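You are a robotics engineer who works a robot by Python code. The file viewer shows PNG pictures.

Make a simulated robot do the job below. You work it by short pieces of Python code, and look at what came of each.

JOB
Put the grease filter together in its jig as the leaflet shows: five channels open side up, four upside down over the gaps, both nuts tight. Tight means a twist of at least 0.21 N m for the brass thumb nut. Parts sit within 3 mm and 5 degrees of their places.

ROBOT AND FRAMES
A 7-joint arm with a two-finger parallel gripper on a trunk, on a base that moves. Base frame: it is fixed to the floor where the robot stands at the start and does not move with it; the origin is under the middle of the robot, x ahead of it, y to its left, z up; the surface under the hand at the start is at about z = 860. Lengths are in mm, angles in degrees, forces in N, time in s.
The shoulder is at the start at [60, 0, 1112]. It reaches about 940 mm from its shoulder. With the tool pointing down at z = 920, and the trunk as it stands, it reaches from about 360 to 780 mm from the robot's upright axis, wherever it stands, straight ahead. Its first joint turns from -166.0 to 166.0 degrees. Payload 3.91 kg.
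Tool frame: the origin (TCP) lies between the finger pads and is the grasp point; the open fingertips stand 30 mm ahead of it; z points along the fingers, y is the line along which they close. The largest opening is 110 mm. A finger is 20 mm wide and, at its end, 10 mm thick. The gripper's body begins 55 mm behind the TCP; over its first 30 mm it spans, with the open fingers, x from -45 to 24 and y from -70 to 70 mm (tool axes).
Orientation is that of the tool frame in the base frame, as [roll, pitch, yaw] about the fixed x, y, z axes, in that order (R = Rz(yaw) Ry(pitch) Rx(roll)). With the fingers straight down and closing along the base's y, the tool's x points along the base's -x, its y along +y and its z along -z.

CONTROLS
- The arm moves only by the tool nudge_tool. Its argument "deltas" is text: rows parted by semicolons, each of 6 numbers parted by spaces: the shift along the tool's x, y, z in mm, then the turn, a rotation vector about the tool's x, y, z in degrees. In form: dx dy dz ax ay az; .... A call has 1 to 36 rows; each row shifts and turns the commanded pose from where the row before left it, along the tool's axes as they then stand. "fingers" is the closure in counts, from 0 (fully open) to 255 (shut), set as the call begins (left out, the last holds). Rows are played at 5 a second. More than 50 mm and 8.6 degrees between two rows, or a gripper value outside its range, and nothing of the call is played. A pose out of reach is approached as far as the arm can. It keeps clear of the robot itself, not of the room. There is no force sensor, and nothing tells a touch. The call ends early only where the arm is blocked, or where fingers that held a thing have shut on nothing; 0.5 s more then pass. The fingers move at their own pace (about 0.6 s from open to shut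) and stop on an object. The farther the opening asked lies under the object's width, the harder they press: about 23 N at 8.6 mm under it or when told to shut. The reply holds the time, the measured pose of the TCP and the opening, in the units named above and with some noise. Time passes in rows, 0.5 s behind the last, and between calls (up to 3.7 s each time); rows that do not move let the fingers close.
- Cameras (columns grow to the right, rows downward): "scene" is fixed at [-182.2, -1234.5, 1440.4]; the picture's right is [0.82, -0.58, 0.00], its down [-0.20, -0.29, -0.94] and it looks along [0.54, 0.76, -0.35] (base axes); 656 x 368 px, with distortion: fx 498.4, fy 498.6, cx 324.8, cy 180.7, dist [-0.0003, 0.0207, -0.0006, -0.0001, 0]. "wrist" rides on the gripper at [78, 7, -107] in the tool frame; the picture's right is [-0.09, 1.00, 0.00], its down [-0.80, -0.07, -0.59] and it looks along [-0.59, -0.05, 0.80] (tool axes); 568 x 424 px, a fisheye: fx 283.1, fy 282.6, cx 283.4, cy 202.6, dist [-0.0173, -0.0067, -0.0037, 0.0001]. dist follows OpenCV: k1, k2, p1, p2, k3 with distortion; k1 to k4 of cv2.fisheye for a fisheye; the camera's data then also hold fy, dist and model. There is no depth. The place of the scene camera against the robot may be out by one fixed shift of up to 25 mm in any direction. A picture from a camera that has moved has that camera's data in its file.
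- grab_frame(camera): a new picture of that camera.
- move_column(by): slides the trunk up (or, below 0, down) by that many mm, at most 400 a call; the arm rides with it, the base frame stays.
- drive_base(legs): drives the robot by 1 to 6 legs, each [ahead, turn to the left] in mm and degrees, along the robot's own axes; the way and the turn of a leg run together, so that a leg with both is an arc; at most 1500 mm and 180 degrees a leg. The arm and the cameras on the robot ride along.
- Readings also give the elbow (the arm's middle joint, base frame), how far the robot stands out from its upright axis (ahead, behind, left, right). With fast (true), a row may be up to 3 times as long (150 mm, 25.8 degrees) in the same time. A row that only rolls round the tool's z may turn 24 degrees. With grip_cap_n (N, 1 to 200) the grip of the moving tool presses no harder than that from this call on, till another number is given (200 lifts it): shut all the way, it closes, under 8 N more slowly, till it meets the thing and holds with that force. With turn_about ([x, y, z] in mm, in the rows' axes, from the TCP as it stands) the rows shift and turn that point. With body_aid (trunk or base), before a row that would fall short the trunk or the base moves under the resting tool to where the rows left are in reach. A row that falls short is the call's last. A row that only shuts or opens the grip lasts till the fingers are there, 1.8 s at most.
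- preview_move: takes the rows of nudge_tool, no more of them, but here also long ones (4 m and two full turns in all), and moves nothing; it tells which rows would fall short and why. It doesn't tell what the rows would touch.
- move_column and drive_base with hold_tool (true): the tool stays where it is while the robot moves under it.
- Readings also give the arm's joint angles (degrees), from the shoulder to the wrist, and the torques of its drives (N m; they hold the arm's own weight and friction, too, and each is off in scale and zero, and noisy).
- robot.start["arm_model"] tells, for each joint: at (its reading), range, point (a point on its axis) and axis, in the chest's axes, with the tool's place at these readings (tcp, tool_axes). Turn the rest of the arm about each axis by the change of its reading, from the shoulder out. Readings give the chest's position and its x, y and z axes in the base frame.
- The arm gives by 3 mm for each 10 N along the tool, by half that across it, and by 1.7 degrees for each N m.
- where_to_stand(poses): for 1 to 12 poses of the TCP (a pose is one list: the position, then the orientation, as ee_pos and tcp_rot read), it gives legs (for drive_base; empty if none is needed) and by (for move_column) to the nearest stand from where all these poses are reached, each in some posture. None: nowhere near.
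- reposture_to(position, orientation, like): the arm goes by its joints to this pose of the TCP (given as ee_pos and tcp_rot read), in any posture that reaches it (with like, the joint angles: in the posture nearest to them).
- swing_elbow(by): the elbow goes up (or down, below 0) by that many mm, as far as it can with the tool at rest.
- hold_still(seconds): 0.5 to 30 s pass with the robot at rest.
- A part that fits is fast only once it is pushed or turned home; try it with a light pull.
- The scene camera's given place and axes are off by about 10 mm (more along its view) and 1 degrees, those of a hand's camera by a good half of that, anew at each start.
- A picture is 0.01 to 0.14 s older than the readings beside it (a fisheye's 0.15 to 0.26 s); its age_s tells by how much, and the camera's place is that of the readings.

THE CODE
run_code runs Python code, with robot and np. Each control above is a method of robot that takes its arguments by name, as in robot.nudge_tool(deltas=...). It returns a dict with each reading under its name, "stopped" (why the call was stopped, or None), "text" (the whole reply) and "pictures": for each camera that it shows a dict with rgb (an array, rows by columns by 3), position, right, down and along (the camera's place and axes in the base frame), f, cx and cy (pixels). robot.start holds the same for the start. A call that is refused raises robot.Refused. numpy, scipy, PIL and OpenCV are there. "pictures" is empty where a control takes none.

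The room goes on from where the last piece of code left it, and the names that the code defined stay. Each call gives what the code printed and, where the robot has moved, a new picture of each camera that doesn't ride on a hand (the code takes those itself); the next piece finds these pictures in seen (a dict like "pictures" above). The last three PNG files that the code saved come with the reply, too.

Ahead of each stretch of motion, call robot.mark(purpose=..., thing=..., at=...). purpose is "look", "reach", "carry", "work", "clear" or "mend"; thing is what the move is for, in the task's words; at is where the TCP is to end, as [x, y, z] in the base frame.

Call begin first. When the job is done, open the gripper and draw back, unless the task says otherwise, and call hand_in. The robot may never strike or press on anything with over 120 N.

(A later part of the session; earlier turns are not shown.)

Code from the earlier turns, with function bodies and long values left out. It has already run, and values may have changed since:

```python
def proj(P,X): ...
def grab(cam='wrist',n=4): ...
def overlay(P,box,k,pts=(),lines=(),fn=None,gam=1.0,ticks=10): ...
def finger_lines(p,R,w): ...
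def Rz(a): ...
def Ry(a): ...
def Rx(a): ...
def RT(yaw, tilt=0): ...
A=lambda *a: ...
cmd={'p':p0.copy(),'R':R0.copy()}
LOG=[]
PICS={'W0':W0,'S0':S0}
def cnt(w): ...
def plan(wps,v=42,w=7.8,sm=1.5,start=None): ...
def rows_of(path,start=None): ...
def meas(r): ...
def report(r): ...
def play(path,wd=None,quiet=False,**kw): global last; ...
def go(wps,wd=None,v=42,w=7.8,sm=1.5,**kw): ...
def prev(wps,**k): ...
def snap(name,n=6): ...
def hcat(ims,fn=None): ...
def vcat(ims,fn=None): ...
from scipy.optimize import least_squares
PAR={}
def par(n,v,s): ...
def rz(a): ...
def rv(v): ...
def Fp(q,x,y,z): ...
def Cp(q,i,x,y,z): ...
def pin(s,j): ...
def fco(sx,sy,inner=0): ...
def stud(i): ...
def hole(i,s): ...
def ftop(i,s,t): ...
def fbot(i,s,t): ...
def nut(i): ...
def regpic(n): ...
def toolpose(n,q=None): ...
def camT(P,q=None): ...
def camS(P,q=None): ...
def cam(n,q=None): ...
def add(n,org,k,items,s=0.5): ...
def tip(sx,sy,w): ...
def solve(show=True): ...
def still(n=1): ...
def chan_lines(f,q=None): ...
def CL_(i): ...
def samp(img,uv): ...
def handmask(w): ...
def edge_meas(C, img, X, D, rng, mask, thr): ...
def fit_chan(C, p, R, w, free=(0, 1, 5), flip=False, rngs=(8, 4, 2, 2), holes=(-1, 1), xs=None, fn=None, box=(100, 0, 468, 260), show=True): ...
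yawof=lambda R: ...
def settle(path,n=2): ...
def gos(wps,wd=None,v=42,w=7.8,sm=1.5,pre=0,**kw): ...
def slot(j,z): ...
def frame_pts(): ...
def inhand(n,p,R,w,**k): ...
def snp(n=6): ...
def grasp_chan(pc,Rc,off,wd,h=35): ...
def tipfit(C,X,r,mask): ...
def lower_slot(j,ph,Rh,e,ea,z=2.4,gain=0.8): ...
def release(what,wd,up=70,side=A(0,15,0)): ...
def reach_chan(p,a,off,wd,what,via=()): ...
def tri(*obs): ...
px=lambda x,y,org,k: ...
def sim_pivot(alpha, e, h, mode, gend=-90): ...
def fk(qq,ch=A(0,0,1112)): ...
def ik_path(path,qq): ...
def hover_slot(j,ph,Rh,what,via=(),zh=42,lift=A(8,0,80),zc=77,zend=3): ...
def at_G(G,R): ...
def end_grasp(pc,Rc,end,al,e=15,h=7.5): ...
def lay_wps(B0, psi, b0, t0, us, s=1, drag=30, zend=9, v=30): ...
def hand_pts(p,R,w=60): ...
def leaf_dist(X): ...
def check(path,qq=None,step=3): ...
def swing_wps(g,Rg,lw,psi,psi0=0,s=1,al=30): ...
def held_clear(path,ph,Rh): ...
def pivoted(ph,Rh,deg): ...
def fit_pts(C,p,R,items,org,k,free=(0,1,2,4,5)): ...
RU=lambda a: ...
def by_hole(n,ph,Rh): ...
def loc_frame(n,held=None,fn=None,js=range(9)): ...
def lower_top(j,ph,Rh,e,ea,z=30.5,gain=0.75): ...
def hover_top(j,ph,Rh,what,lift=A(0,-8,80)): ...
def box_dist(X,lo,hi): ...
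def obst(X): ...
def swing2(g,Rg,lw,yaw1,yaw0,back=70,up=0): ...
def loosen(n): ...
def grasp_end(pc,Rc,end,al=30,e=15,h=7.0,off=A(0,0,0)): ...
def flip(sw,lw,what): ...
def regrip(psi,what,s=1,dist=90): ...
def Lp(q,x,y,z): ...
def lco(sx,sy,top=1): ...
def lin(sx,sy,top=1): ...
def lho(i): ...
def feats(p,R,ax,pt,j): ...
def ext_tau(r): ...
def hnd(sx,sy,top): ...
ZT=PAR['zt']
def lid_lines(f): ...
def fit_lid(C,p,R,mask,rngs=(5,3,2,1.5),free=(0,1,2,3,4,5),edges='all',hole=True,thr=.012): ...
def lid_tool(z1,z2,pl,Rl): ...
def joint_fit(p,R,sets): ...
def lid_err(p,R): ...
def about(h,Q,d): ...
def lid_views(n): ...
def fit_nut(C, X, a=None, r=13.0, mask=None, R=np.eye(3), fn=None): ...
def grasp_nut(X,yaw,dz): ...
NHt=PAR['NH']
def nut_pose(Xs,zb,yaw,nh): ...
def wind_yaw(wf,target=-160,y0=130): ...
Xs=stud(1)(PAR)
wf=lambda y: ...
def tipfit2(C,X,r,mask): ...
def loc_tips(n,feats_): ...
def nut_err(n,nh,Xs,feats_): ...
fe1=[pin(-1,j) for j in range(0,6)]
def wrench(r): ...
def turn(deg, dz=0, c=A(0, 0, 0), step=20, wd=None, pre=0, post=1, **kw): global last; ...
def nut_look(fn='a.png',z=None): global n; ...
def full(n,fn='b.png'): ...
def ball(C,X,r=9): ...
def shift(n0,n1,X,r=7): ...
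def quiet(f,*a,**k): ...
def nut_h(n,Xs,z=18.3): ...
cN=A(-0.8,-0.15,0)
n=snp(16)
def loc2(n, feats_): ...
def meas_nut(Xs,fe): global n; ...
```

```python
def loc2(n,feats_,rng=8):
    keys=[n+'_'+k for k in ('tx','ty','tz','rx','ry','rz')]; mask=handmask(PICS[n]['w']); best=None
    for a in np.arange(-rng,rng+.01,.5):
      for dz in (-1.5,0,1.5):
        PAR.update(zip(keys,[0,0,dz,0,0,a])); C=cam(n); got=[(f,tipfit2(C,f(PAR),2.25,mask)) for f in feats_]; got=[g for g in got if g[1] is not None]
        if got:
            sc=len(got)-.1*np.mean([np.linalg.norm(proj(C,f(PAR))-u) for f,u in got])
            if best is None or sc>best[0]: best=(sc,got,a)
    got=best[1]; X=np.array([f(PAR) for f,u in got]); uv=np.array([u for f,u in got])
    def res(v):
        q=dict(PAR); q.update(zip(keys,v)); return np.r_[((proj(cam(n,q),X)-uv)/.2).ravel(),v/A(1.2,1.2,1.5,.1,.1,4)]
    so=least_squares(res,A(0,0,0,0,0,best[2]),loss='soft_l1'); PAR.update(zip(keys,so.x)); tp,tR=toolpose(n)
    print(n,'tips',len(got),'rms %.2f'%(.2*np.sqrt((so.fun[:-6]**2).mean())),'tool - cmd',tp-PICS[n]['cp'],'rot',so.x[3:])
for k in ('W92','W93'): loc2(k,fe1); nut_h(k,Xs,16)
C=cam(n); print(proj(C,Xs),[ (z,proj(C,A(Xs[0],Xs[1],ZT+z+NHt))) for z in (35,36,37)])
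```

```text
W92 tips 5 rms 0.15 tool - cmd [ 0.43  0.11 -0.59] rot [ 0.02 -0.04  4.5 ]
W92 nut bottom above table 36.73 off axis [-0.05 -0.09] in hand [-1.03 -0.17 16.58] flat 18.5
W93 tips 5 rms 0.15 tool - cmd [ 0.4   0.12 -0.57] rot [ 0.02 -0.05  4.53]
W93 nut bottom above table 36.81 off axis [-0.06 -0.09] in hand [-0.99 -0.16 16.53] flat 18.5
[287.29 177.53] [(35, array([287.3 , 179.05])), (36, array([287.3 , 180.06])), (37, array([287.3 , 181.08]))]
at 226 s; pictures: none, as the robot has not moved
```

```python
robot.mark(purpose='work',thing='first thumb nut',at=cmd['p'].tolist())
turn(-360,-0.8,cN,step=24,wd=40,pre=1,post=0)
turn(240,0.67,cN,step=20,wd=0,pre=2,post=0,grip_cap_n=12)
if abs(last['joint torques'][6]-.04)<.16: turn(120,0.33,cN,step=20,post=2)
meas_nut(Xs,fe1)
hcat([overlay(cam(k),(255,140,320,210),7,gam=.6) for k in ('W93',n)]).save('a.png')
```

```text
t 229.8 pos [ 333.9 -133.1  930.3] err [ 1.3 -0.9  0. ] roterr [-0.22  0.01  0.26] w 40.4 stop None
   q [45.9, 20.8, 21.9, 143.1, -24.8, 19.0, -151.8] tau [-0.26, -11.73, 0.36, -2.78, 0.08, -0.11, -0.02] elbow [187.9, -112.3, 1453.3] chest z 1110.8
   roll left [360.0, -60.0] force [ 0.25 -0.08  1.2 ]
t 234.1 pos [ 331.9 -131.9  928.2] err [-0.3 -1.  -1.4] roterr [-0.2   0.1  -0.64] w 26.5 stop None
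   q [-10.0, 24.7, -39.4, 143.4, 42.7, 22.6, 23.6] tau [0.37, -11.55, -1.51, -2.92, 0.0, -0.27, -0.13] elbow [244.5, 7.4, 1445.4] chest z 1110.6
   roll left [180.0, -300.0] force [0.01 1.25 2.08]
no tips
W94 nut bottom above table 40.29 off axis [-0.59 -0.02] in hand [ 0.29 -0.03 14.3 ] flat 9.5
at 234 s; pictures: scene, a.png
```

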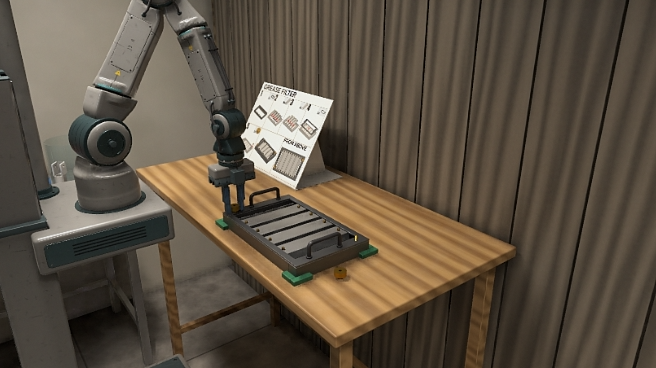

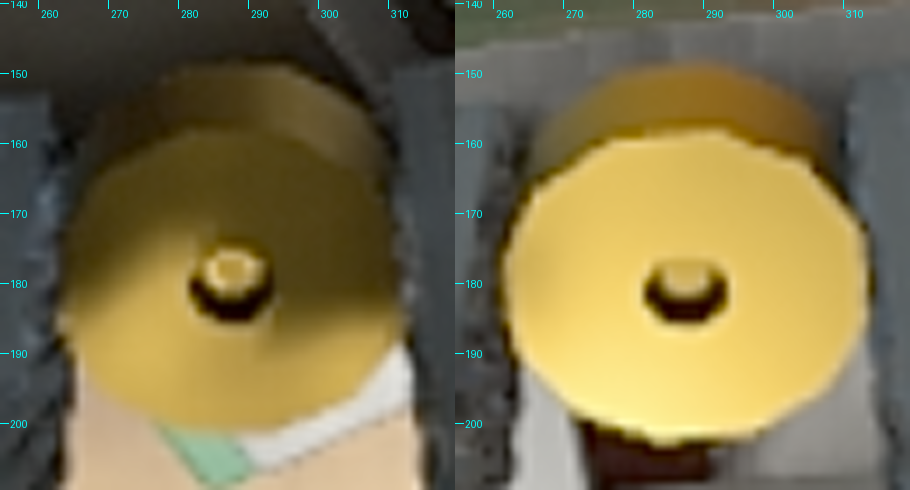

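```python
def rest(k=2):
    global last
    T=[]
    for i in range(k):
        r=robot.hold_still(seconds=0.5); T.append(r['joint torques'][6]); last=r
    report(r); print('J7 torque',T,'mean %.3f'%np.mean(T)); return np.mean(T)
def flat_in_hand(n,z=16.5):
    C=camT(PICS[n]); C['rgb']=PICS[n]['rgb']; Rr=np.diag([1.,-1,-1]); X,a=quiet(fit_nut,C,A(-1,0,z),R=Rr); rgb=C['rgb']; best=[]
    for aa in np.arange(-15,15,.5):
        th=np.radians(aa+30*np.array([-2,-1,0,1,2,4,5,6,7,8])); Nn=np.c_[np.cos(th),np.sin(th),0*th]; Tt=np.c_[-np.sin(th),np.cos(th),0*th]; D=[]
        for rr in np.arange(12.6,14.6,.1):
            P=X+rr*Nn[:,None]+np.linspace(-3.2,3.2,11)[None,:,None]*Tt[:,None]; u0=proj(C,P-.2*Nn[:,None]); u1=proj(C,P+.2*Nn[:,None])
            D.append(np.sqrt(sum((samp(rgb[...,k],u0)-samp(rgb[...,k],u1))**2 for k in range(3))).mean(1))
        best.append((np.log(np.max(D,0)+5).mean(),aa))
    return max(best)[1]
rest(2); n=snp()
print([(k,flat_in_hand(k)) for k in ('W82','W83','W84','W85','W86','W87','W90','W93','W94',n)])
T=[l[0]['joint torques'][6] for l in LOG]; print(np.mean(T),np.std(T),np.round(T[-30:],2))
overlay(cam(n),(235,120,340,225),9,gam=.8,fn='a.png')
S=grab('scene',8); overlay(camS(S),(205,180,265,235),16,pts=[stud(1)(PAR)],fn='b.png',gam=.7)
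```

```text
t 235.1 pos [ 331.9 -131.9  928.2] err [-0.3 -1.  -1.4] roterr [-0.3   0.2  -0.64] w 26.1 stop None
   q [-10.0, 24.7, -39.4, 143.4, 42.6, 22.6, 23.6] tau [0.45, -11.05, -1.79, -3.13, 0.07, -0.16, -0.17] elbow [247.4, 6.5, 1444.8] chest z 1110.6
J7 torque [0.05, -0.17] mean -0.060
[('W82', 0.0), ('W83', 3.5), ('W84', 8.0), ('W85', 3.5), ('W86', -15.0), ('W87', 5.5), ('W90', 9.0), ('W93', 6.0), ('W94', -1.5), ('W95', -1.5)]
0.029285714285714286 0.05008665959502345 [-0.09  0.04  0.04  0.04  0.01 -0.02  0.04  0.08  0.04  0.01  0.05 -0.03
 -0.04 -0.03  0.04  0.06  0.08  0.03 -0.02  0.09  0.1   0.1   0.02 -0.01
  0.04 -0.09  0.09  0.05 -0.02 -0.13]
at 235 s; pictures: scene, a.png, b.png
```

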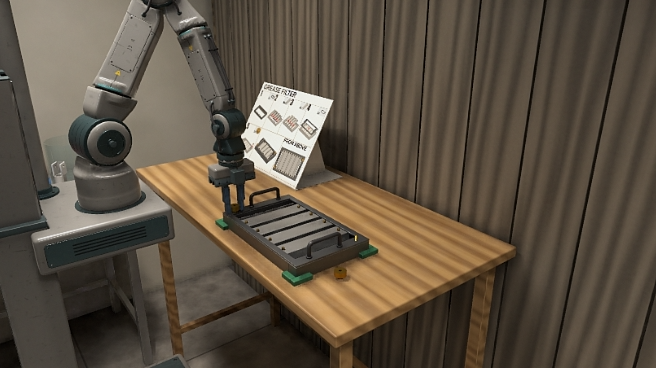

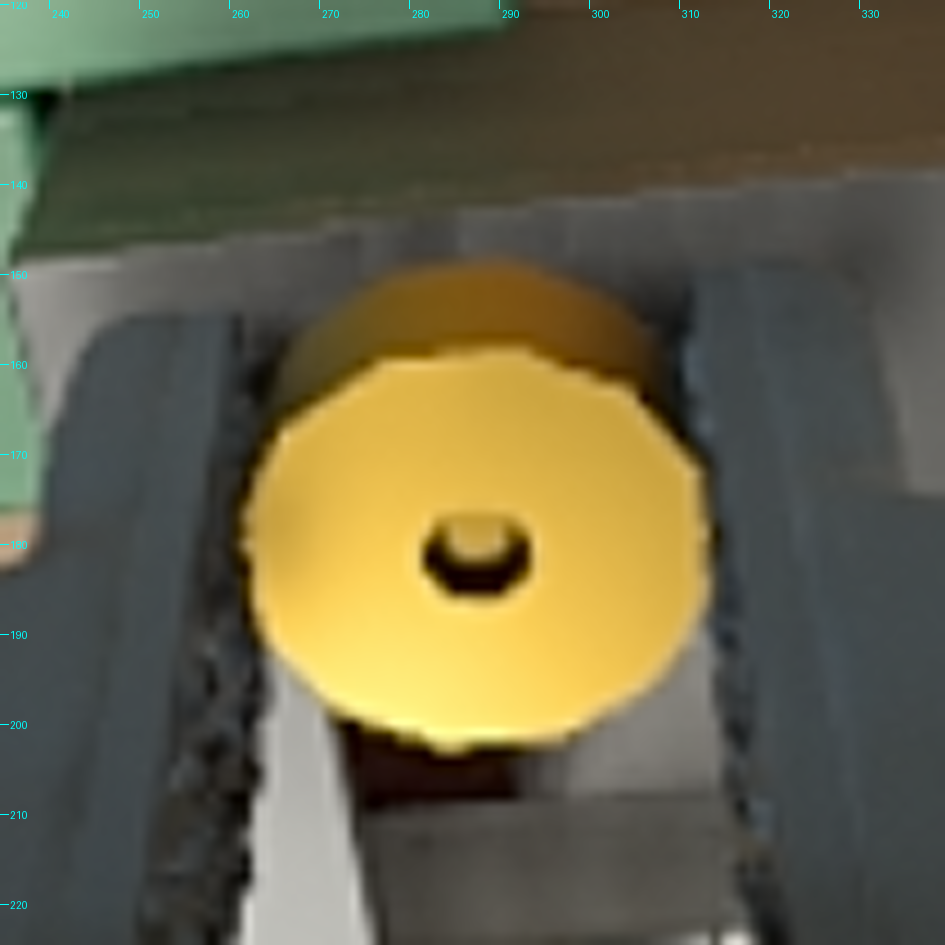

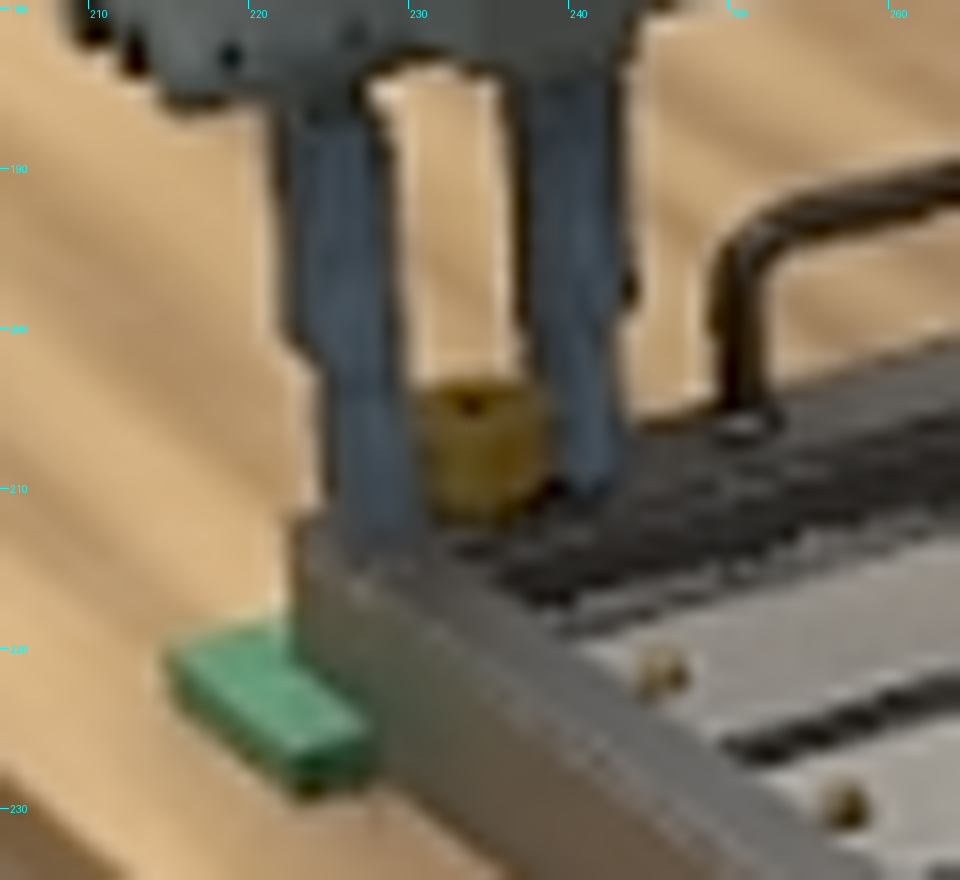

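```python
robot.mark(purpose='work',thing='first thumb nut',at=cmd['p'].tolist())
turn(135,0.3,cN,step=15,post=2)
meas_nut(Xs,fe1); print(flat_in_hand(n))
hcat([overlay(cam(k),(255,140,320,210),7,gam=.6) for k in ('W93','W95',n)]).save('a.png')
```

```text
t 237.7 pos [ 331.2 -132.6  928.1] err [-1.3 -0.2 -1.2] roterr [-0.21 -0.07 -0.44] w 26.5 stop None
   q [-31.8, 41.0, -67.0, 143.2, 67.7, 40.7, 135.0] tau [0.12, -12.39, -4.22, -2.69, 0.12, -0.08, -0.06] elbow [299.3, 106.5, 1385.6] chest z 1110.7
   roll left [40.0, -360.0] force [-0.31  0.16 -3.07]
W96 tips 4 rms 0.18 tool - cmd [ 0.62 -0.3  -1.48] rot [-0.01 -0.05  0.07]
W96 nut bottom above table 36.22 off axis [-0.07 -0.06] in hand [-1.49 -0.19 16.03] flat 3.0
-15.0
at 238 s; pictures: scene, a.png
```

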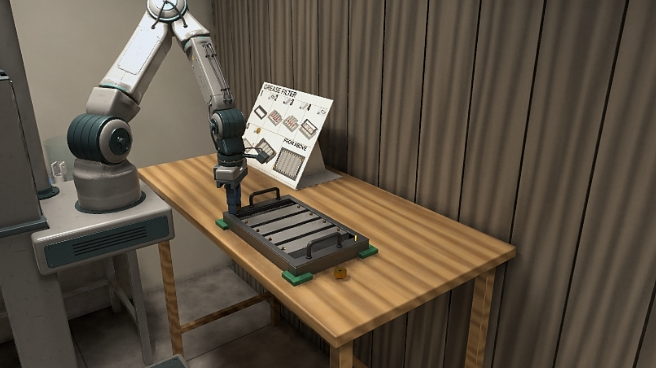

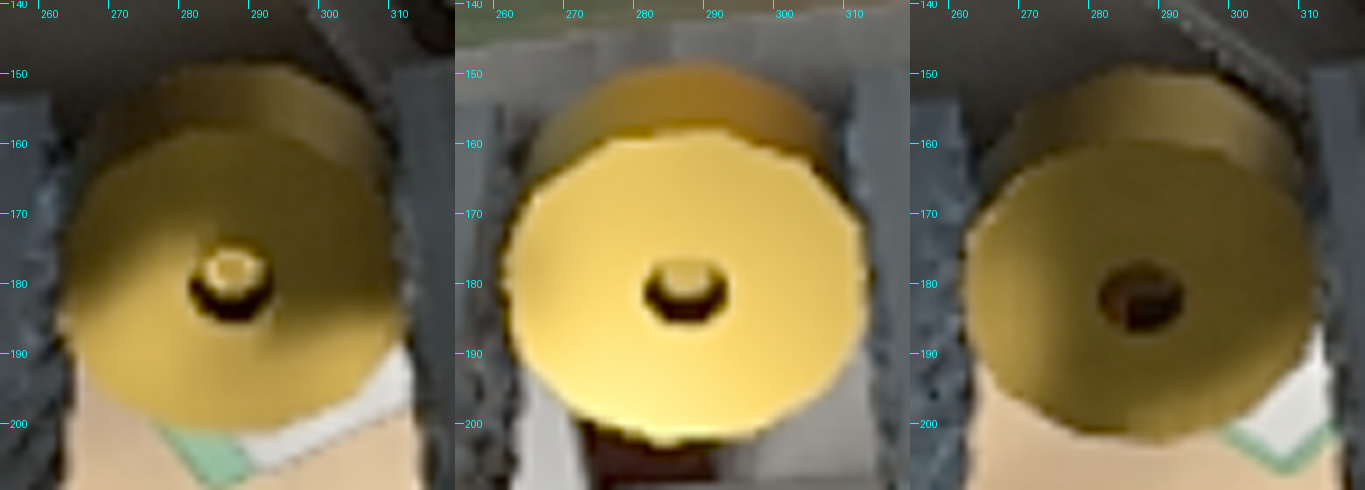

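```python
n=snp(20)
def nut_ov(n,angs,z=16.2,gam=.55,k=9):
    C=camT(PICS[n]); C['rgb']=PICS[n]['rgb']; X,a=quiet(fit_nut,C,A(-1,0,z),R=np.diag([1.,-1,-1])); out=[]
    for aa in angs:
        if aa is None: out.append(overlay(C,(255,140,320,210),k,gam=gam)); continue
        th=np.radians(aa+15+30*np.arange(12)); P=X+14.0*np.c_[np.cos(th),np.sin(th),0*th]
        out.append(overlay(C,(255,140,320,210),k,gam=gam,pts=list(P)+[p+A(0,0,11) for p in P if p[0]>5]))
    return hcat(out)
nut_ov(n,[None,0,14],k=8).save('a.png'); nut_ov('W95',[None,-1.5,6],k=8,gam=1.2).save('b.png'); nut_ov('W93',[None,0,6],k=8).save('c.png')
```

```text
at 238 s; pictures: a.png, b.png, c.png
```

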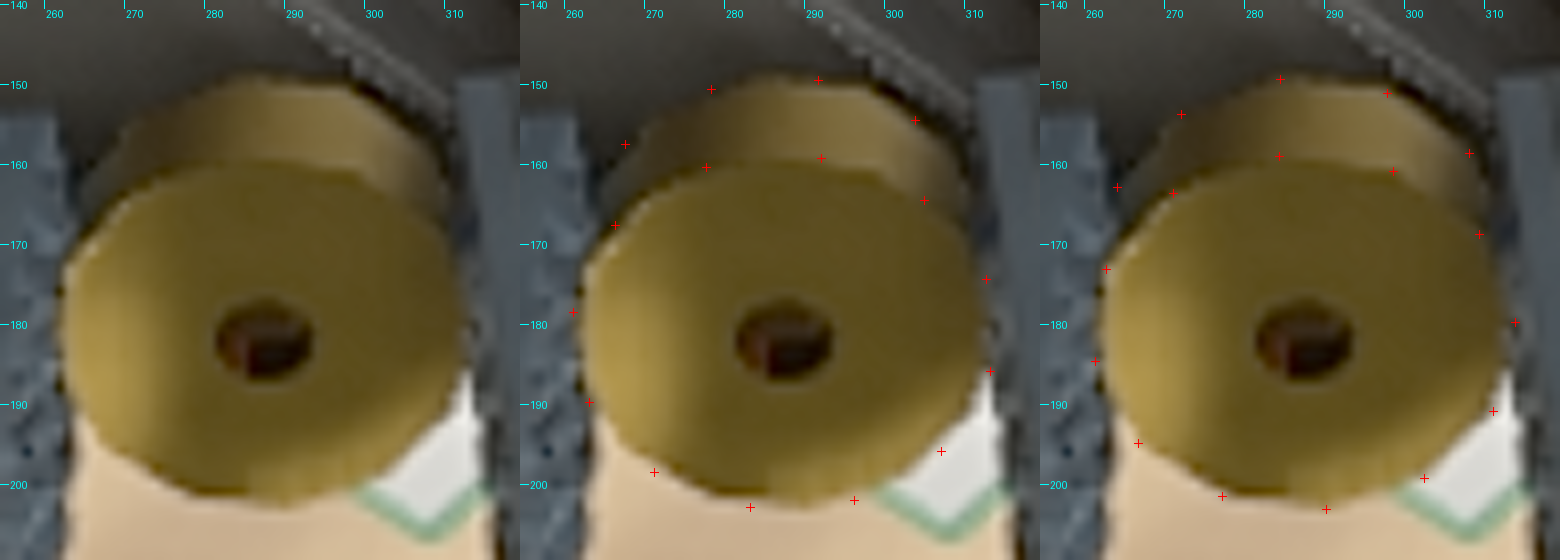

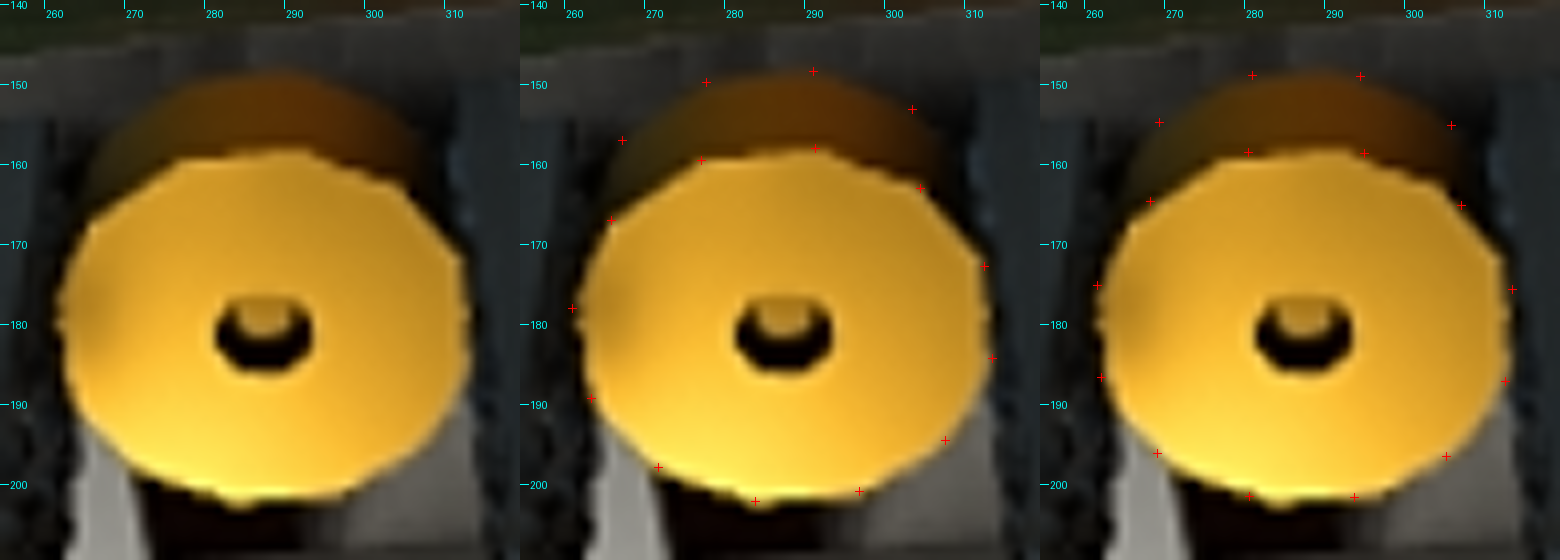

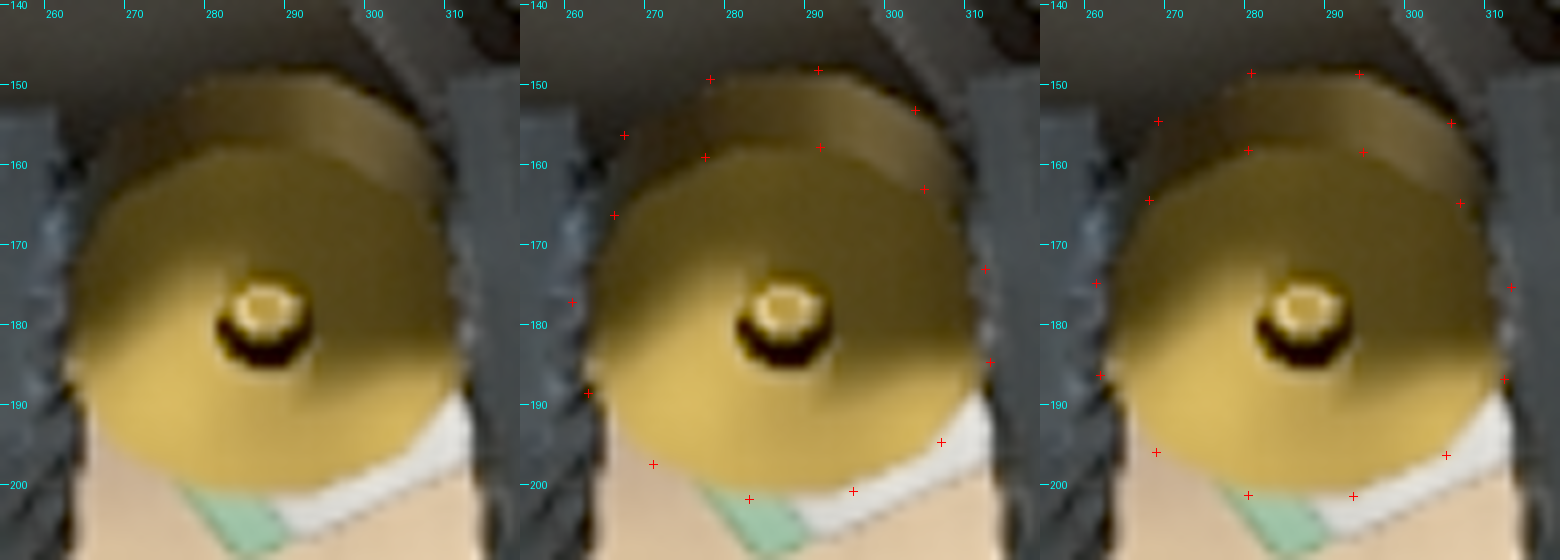

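```python
robot.mark(purpose='work',thing='first thumb nut',at=cmd['p'].tolist())
turn(12,0,cN,step=4,wd=0,pre=1,post=0,grip_cap_n=200); n=snp(10); na=n; print(flat_in_hand(n))
turn(8,0,cN,step=4,post=0); n=snp(10); print(flat_in_hand(n))
nut_ov(na,[None,2,14],k=8).save('a.png'); nut_ov(n,[None,-6,14],k=8).save('b.png')
```

```text
t 239.0 pos [ 331.  -132.8  928.2] err [-1.3 -0.3 -1.1] roterr [-0.    0.    0.56] w 25.8 stop None
   q [-32.5, 42.5, -68.4, 143.2, 68.9, 42.3, 144.9] tau [1.65, -11.94, -5.32, -2.62, 0.09, -0.17, 0.48] elbow [303.2, 115.4, 1379.3] chest z 1110.8
   roll left [30.0, -360.0] force [ 0.19  1.05 -4.65]
1.5
t 239.9 pos [ 330.9 -132.9  928.2] err [-1.3 -0.4 -1.1] roterr [-0.22  0.01  0.46] w 26.5 stop None
   q [-33.8, 44.1, -70.2, 143.2, 69.7, 44.1, 152.5] tau [0.03, -12.18, -5.46, -2.35, 0.39, -0.08, 0.32] elbow [308.2, 120.4, 1377.1] chest z 1111.0
   roll left [20.0, -360.0] force [-1.47  0.4  -3.63]
-2.5
at 240 s; pictures: scene, a.png, b.png
```

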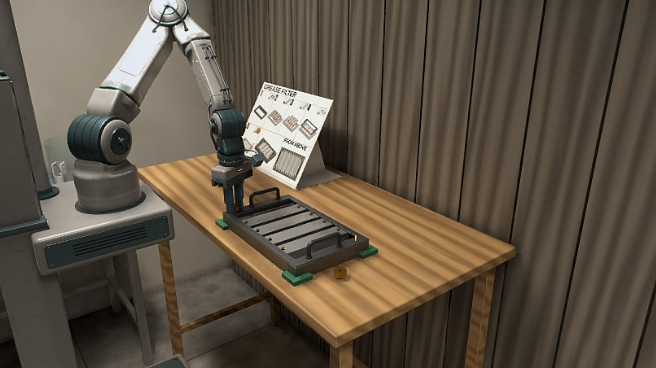

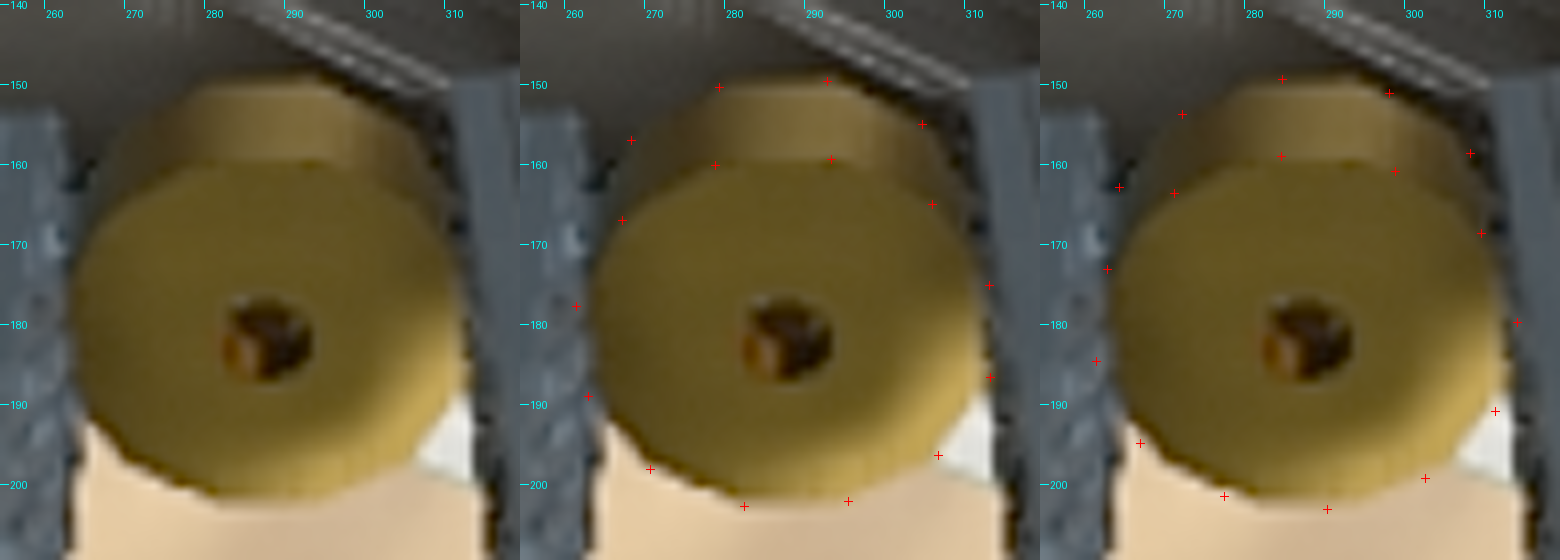

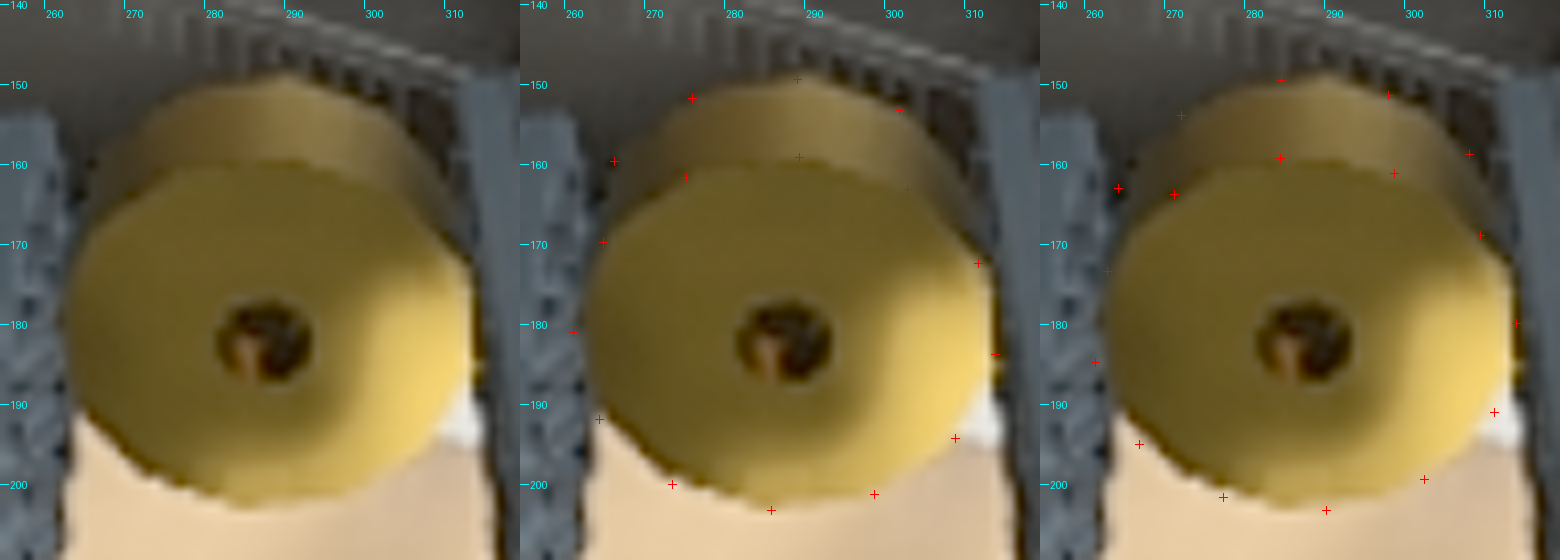

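```python
turn(10,0,cN,step=4,post=0); n=snp(10); print(flat_in_hand(n))
nut_ov(n,[None,-6,-14],k=8).save('a.png')
hcat([overlay(cam('W84'),(280,85,330,135),10,gam=.7),overlay(cam('W95'),(210,120,260,170),10,gam=.7),overlay(cam('W96'),(280,175,330,225),10,gam=1)]).save('b.png')
full('W95','c.png')
```

```text
t 240.7 pos [ 330.8 -132.3  928.1] err [-1.3  0.2 -1.2] roterr [-0.19 -0.05  0.46] w 27.2 stop None
   q [-34.5, 45.3, -71.2, 143.4, 70.8, 45.3, 161.5] tau [0.37, -11.65, -4.63, -2.01, 0.11, 0.13, 0.28] elbow [310.6, 128.8, 1369.1] chest z 1111.1
   roll left [10.0, -360.0] force [-0.11 -0.46 -1.13]
14.5
at 241 s; pictures: scene, a.png, b.png, c.png
```

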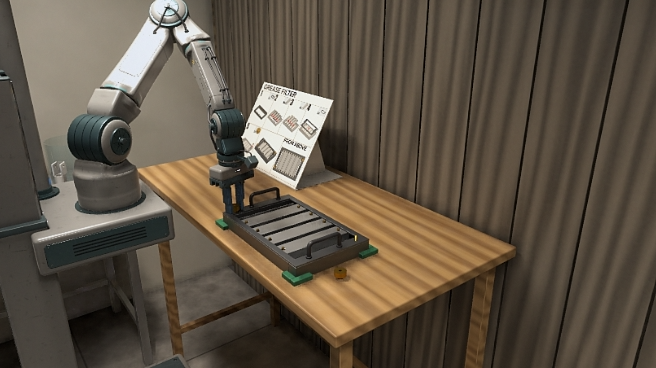

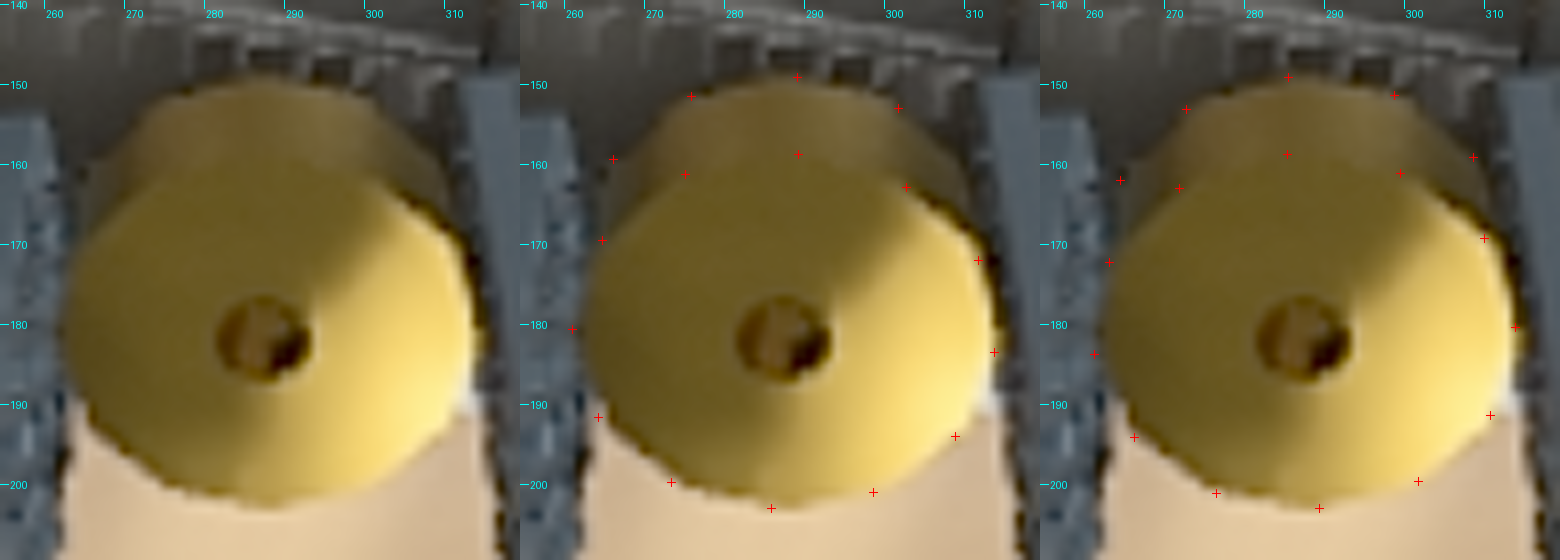

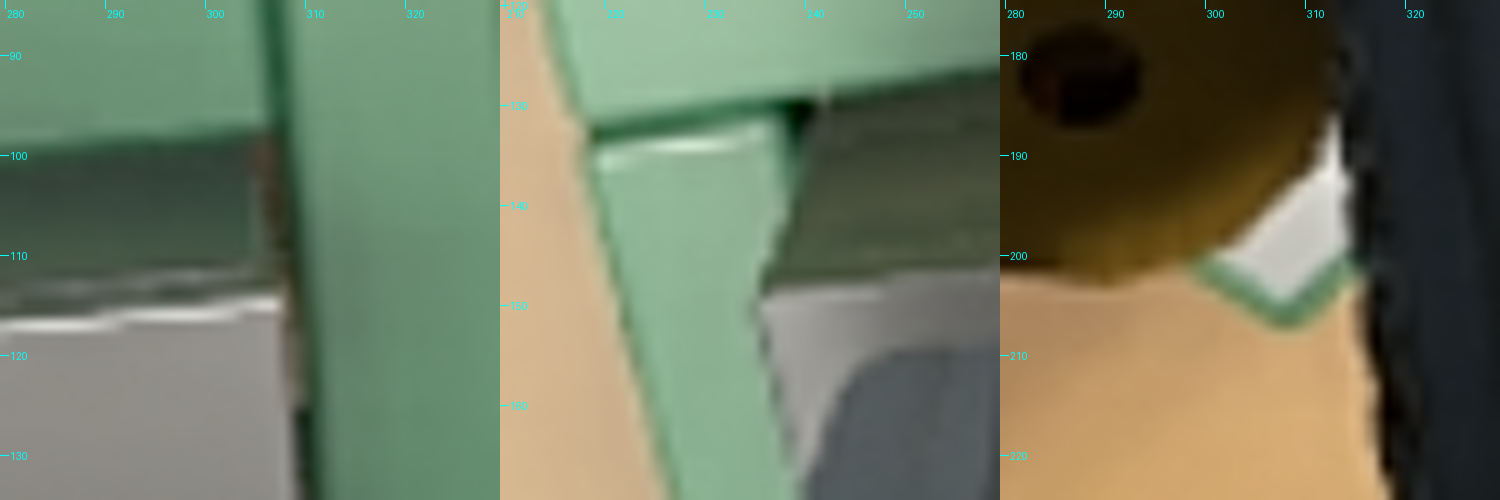

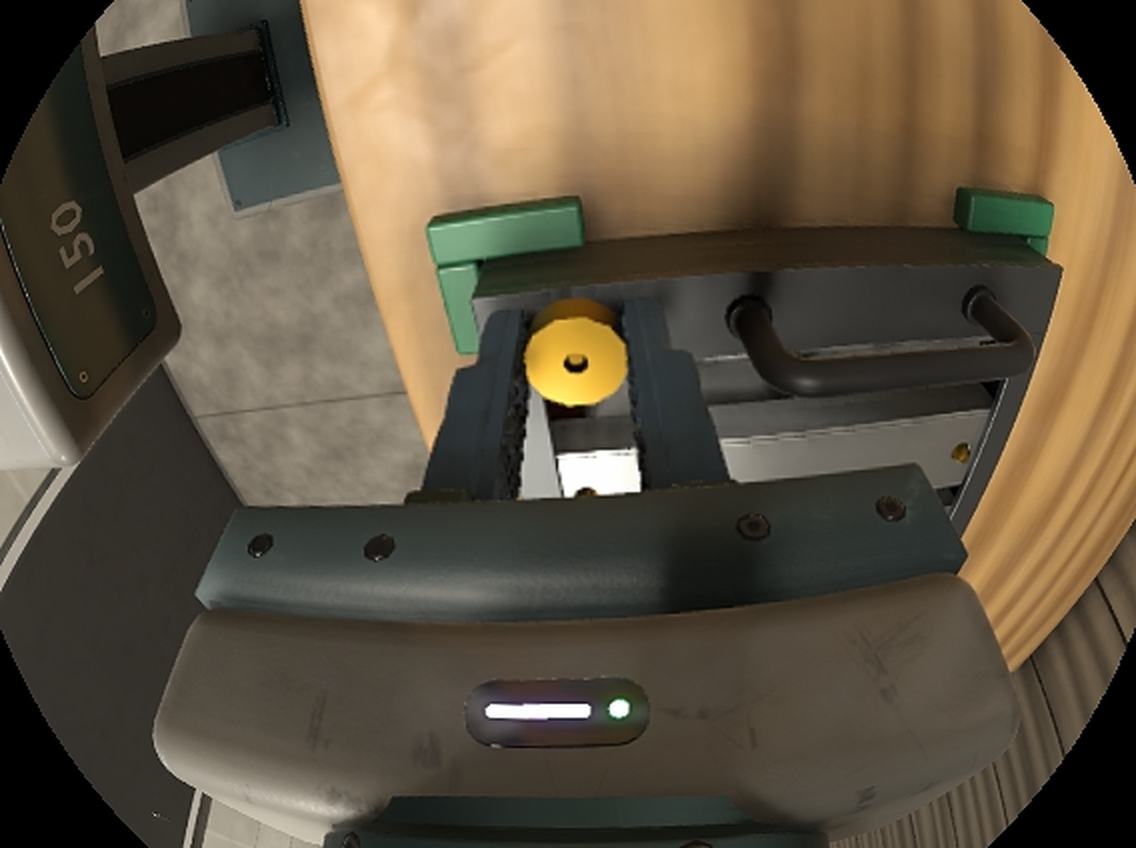

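```python
def pin_cam(n,zin,zb):
    C=camT(PICS[n]); C['rgb']=PICS[n]['rgb']; X,a=quiet(fit_nut,C,A(-1,0,zin),R=np.diag([1.,-1,-1]))
    keys=[n+'_t'+k for k in 'xyz']; PAR.update(zip(keys,[0,0,0])); tp,tR=toolpose(n); d=A(Xs[0],Xs[1],ZT+zb+NHt)-(tp+tR@X); PAR.update(zip(keys,d)); print(n,X,toolpose(n)[0]-PICS[n]['cp'])
pin_cam('W84',17.4,40.4); pin_cam('W95',16.2,36.2)
def tri3(obs):
    so=least_squares(lambda X:np.concatenate([proj(cam(k),X)-A(*u) for k,u in obs]),A(305,-118,895)); return so.x-A(0,0,ZT),so.fun
print(tri3([('W84',(307.6,114.4)),('W95',(235,149)),('W96',(308,204.6))]))
print(yawof(cmd['R']), nut(1)(PAR), stud(2)(PAR))
```

```text
W84 [-1.17 -0.07 17.4 ] [ 0.58 -0.01  1.69]
W95 [-0.97 -0.15 16.2 ] [ 0.28  0.47 -1.64]
(array([ 303.98, -117.8 ,   34.79]), array([-0.08, -0.16,  0.3 , -0.04,  0.04,  0.23]))
-75.15968535771522 [ 394.07 -509.04  875.59] [ 486.67 -448.47  909.06]
at 241 s; pictures: none, as the robot has not moved
```

```python
X2=nut(1)(PAR).copy(); y0=-255.16; y1=99.0
p0=cmd['p'].copy(); pa=p0+A(0,0,24); pb=p0+A(8,-45,58); pc=A(X2[0],X2[1]+12,ZT+132); ph=A(X2[0],X2[1],ZT+34.5+34)
wps=[(pa,RT(y0+10),16),(pb,RT(y0+60)),(pb+(pc-pb)/2,RT(y0+60+137)),(pc,RT(y1-20)),(A(X2[0],X2[1],ZT+100),RT(y1),24),(ph,RT(y1),18)]
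path=plan(wps,42,20); print(len(path))
print(robot.preview_move(deltas=rows_of(path))['text'])
robot.mark(purpose='clear',thing='first thumb nut',at=pb.tolist())
k=4
play(still(2)+path[:k],wd=42)
robot.mark(purpose='reach',thing='second thumb nut',at=ph.tolist())
play(settle(path[k:]))
n=snp(); X2,a2=fit_nut(cam(n),X2,fn='a.png'); full(n)
```

```text
23
every row is in reach
Traceback (most recent call last):
  File "code91", line 8, in <module>
    play(still(2)+path[:k],wd=42)
    ~~~~^^^^^^^^^^^^^^^^^^^^^^^^^
  File "code4", line 40, in play
    r=robot.nudge_tool(deltas=rows_of(path),**kw); last=r
Refused: row 5 steps farther than a row can; nothing moved
at 241 s; pictures: scene
```

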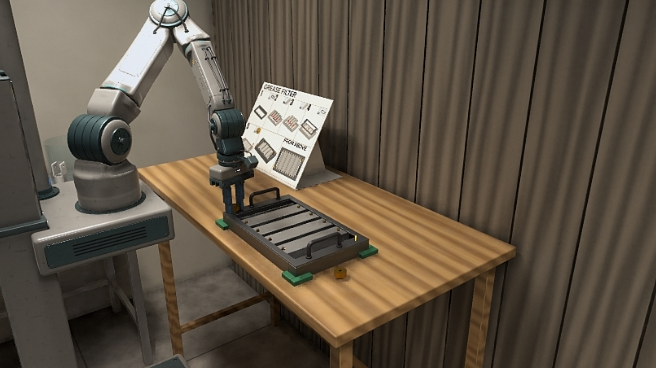

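```python
pb=p0+A(3,-15,58)
robot.mark(purpose='clear',thing='first thumb nut',at=pb.tolist())
play(still(2)+plan([(pa,RT(y0+8),16),(pb,RT(y0+22),28)]),wd=42)
nb=snp()
wps=[(pb+(pc-pb)/2,RT(y0+22+158)),(pc,RT(y1-16)),(A(X2[0],X2[1],ZT+100),RT(y1),24),(ph,RT(y1),18)]
path=plan(wps,42,19); print(len(path))
robot.mark(purpose='reach',thing='second thumb nut',at=ph.tolist())
play(settle(path),fast=True)
n=snp(); X2,a2=fit_nut(cam(n),X2,fn='a.png'); full(n); full(nb,'c.png')
```

```text
t 242.9 pos [ 333.9 -148.6  986.9] err [-1.2 -1.1 -0.4] roterr [-0.02 -0.14  0.06] w 42.2 stop None
   q [-39.4, 37.5, -81.3, 140.1, 54.1, 48.0, 150.9] tau [-0.46, -9.49, -4.83, -4.42, -0.04, 0.04, 0.01] elbow [266.5, 120.7, 1409.8] chest z 1111.1
22
t 247.9 pos [ 393.1 -508.4  927.7] err [-1.   0.6 -0.3] roterr [-0.   0.  -0.3] w 42.2 stop None
   q [61.0, 50.1, 6.9, 79.7, -6.9, 50.7, -150.8] tau [0.15, -24.63, 0.28, -6.29, 0.03, -0.07, 0.05] elbow [216.2, -272.4, 1328.5] chest z 1111.2
nut [ 393.1  -507.48  875.59] bore r 3.04 n 24 flat normal 9.5 apothem 13.50
at 248 s; pictures: scene, a.png, b.png, c.png
```

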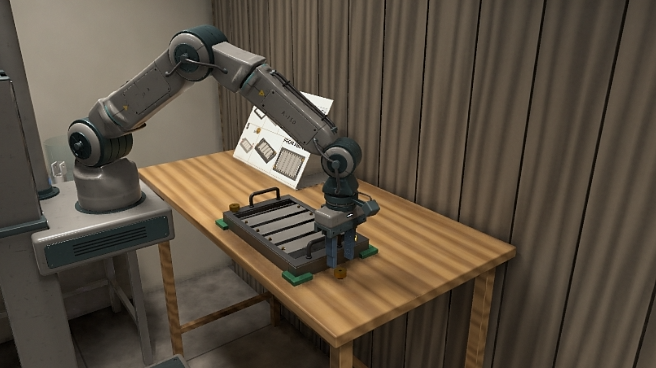

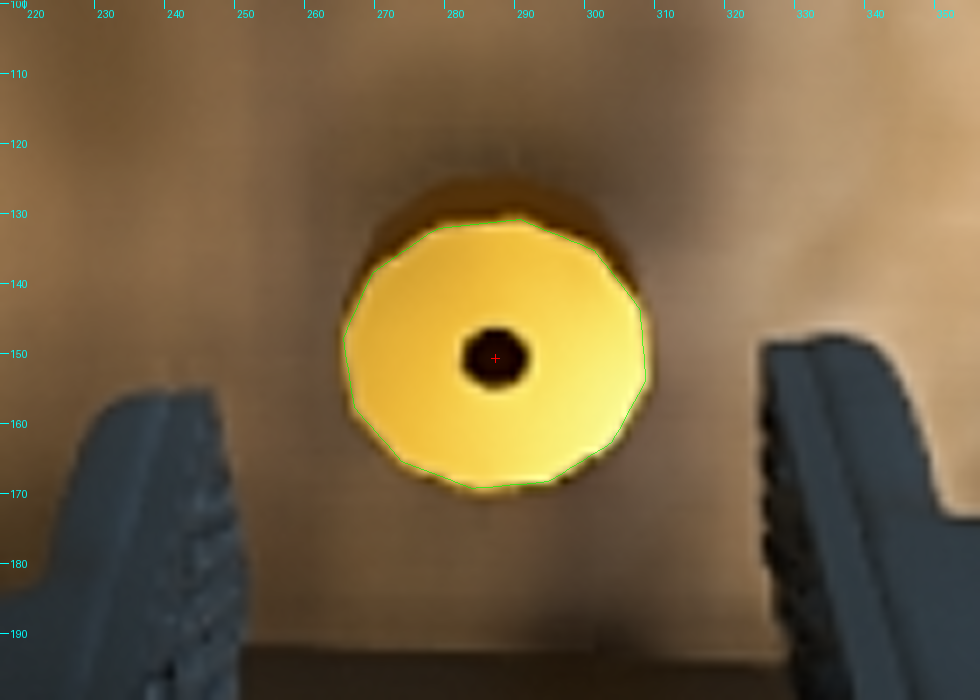

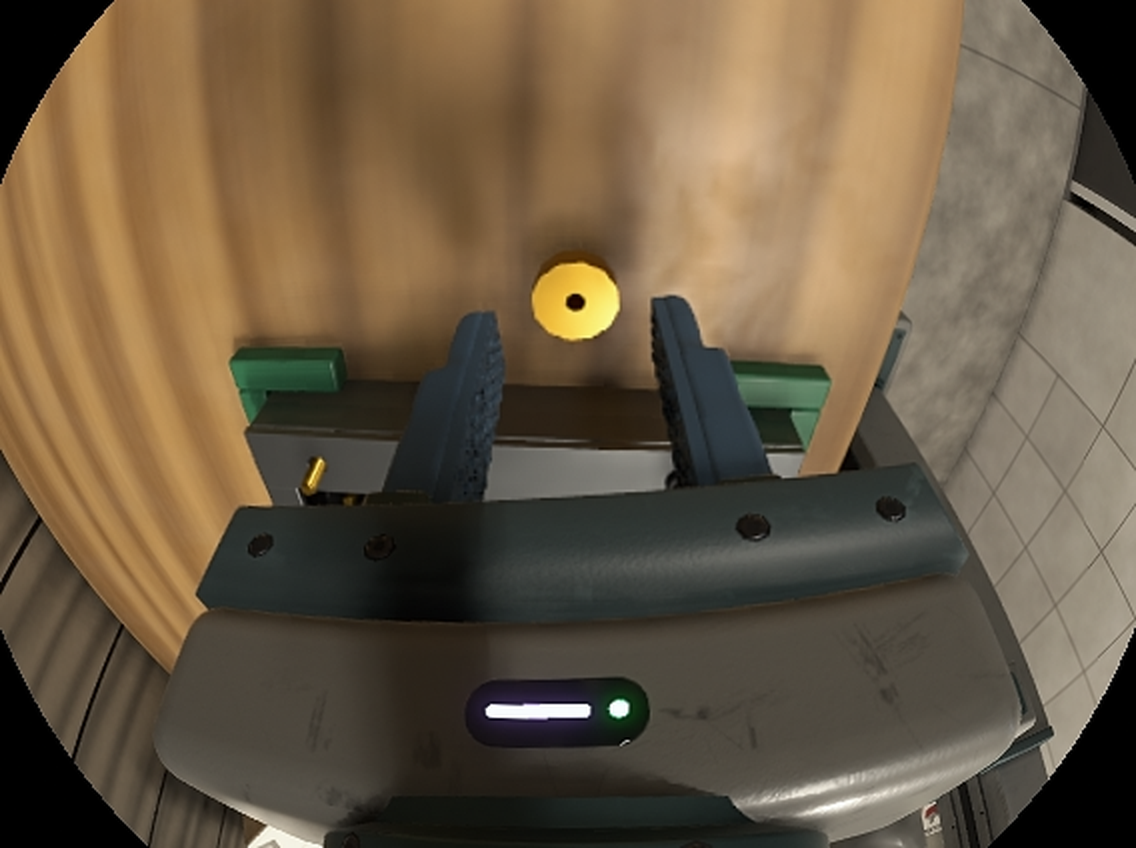

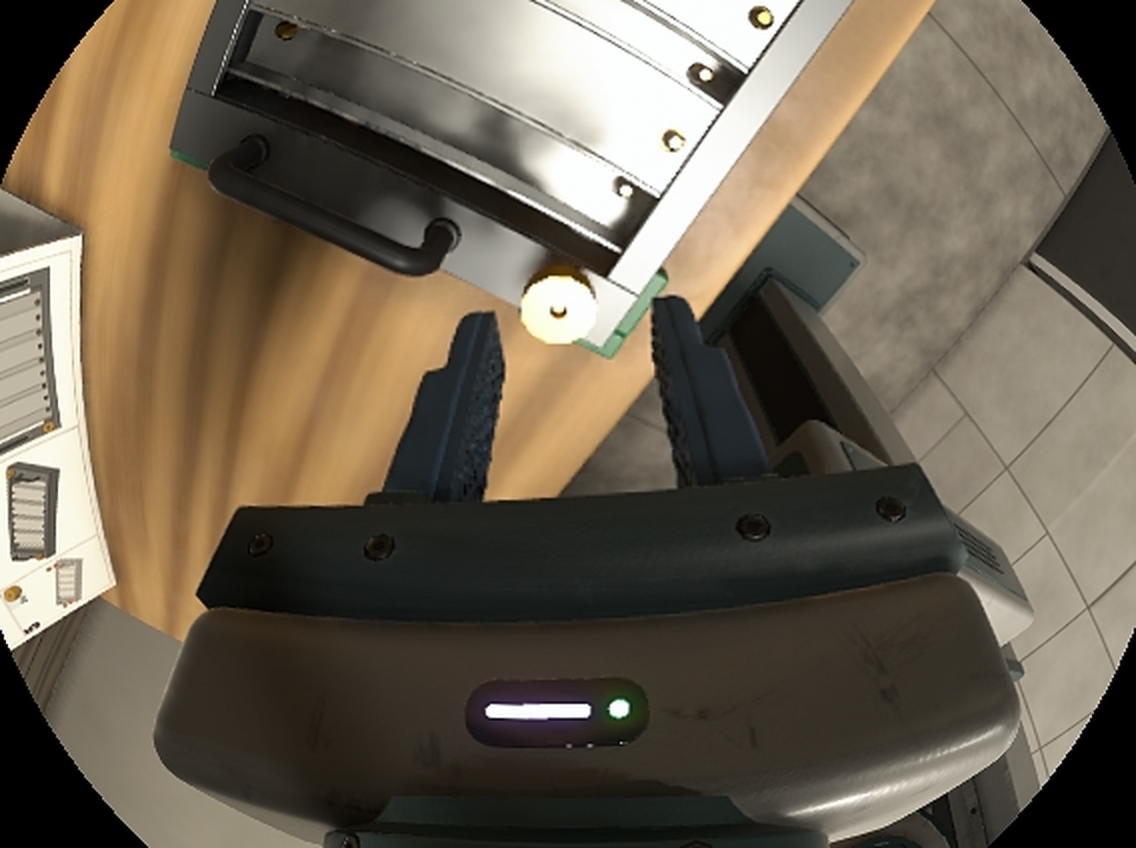

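```python
robot.mark(purpose='reach',thing='second thumb nut',at=[X2[0],X2[1],ZT+34.5])
nhB=grasp_nut(X2,99.5,0.0); print(wrench(last)); full(n)
```

```text
t 249.1 pos [ 392.  -508.5  894. ] err [-1.1 -1.  -0. ] roterr [-0.02  0.1  -0.3 ] w 42.2 stop None
   q [61.1, 53.1, 6.8, 80.1, -7.6, 47.3, -151.0] tau [-0.05, -24.55, 0.72, -6.08, 0.0, -0.08, 0.01] elbow [223.5, -283.4, 1308.7] chest z 1111.2
nut [ 393.99 -508.18  875.59] bore r 3.11 n 24 flat normal 10.5 apothem 13.50
before [ 0.11 -1.59 18.32]
t 249.9 pos [ 392.1 -508.5  893.9] err [-1.  -1.  -0.1] roterr [ 0.08  0.12 -0.1 ] w 27.0 stop None
   q [61.1, 53.2, 6.9, 80.1, -7.6, 47.3, -151.2] tau [-0.03, -24.55, 0.73, -6.18, 0.03, -0.11, -0.03] elbow [223.5, -283.4, 1308.7] chest z 1111.2
nut [ 392.81 -507.43  875.59] bore r 3.14 n 24 flat normal 10.0 apothem 13.50
in hand [-0.4  -0.19 18.36]
[ 0.25  0.   -0.37]
at 250 s; pictures: scene, a.png, b.png
```

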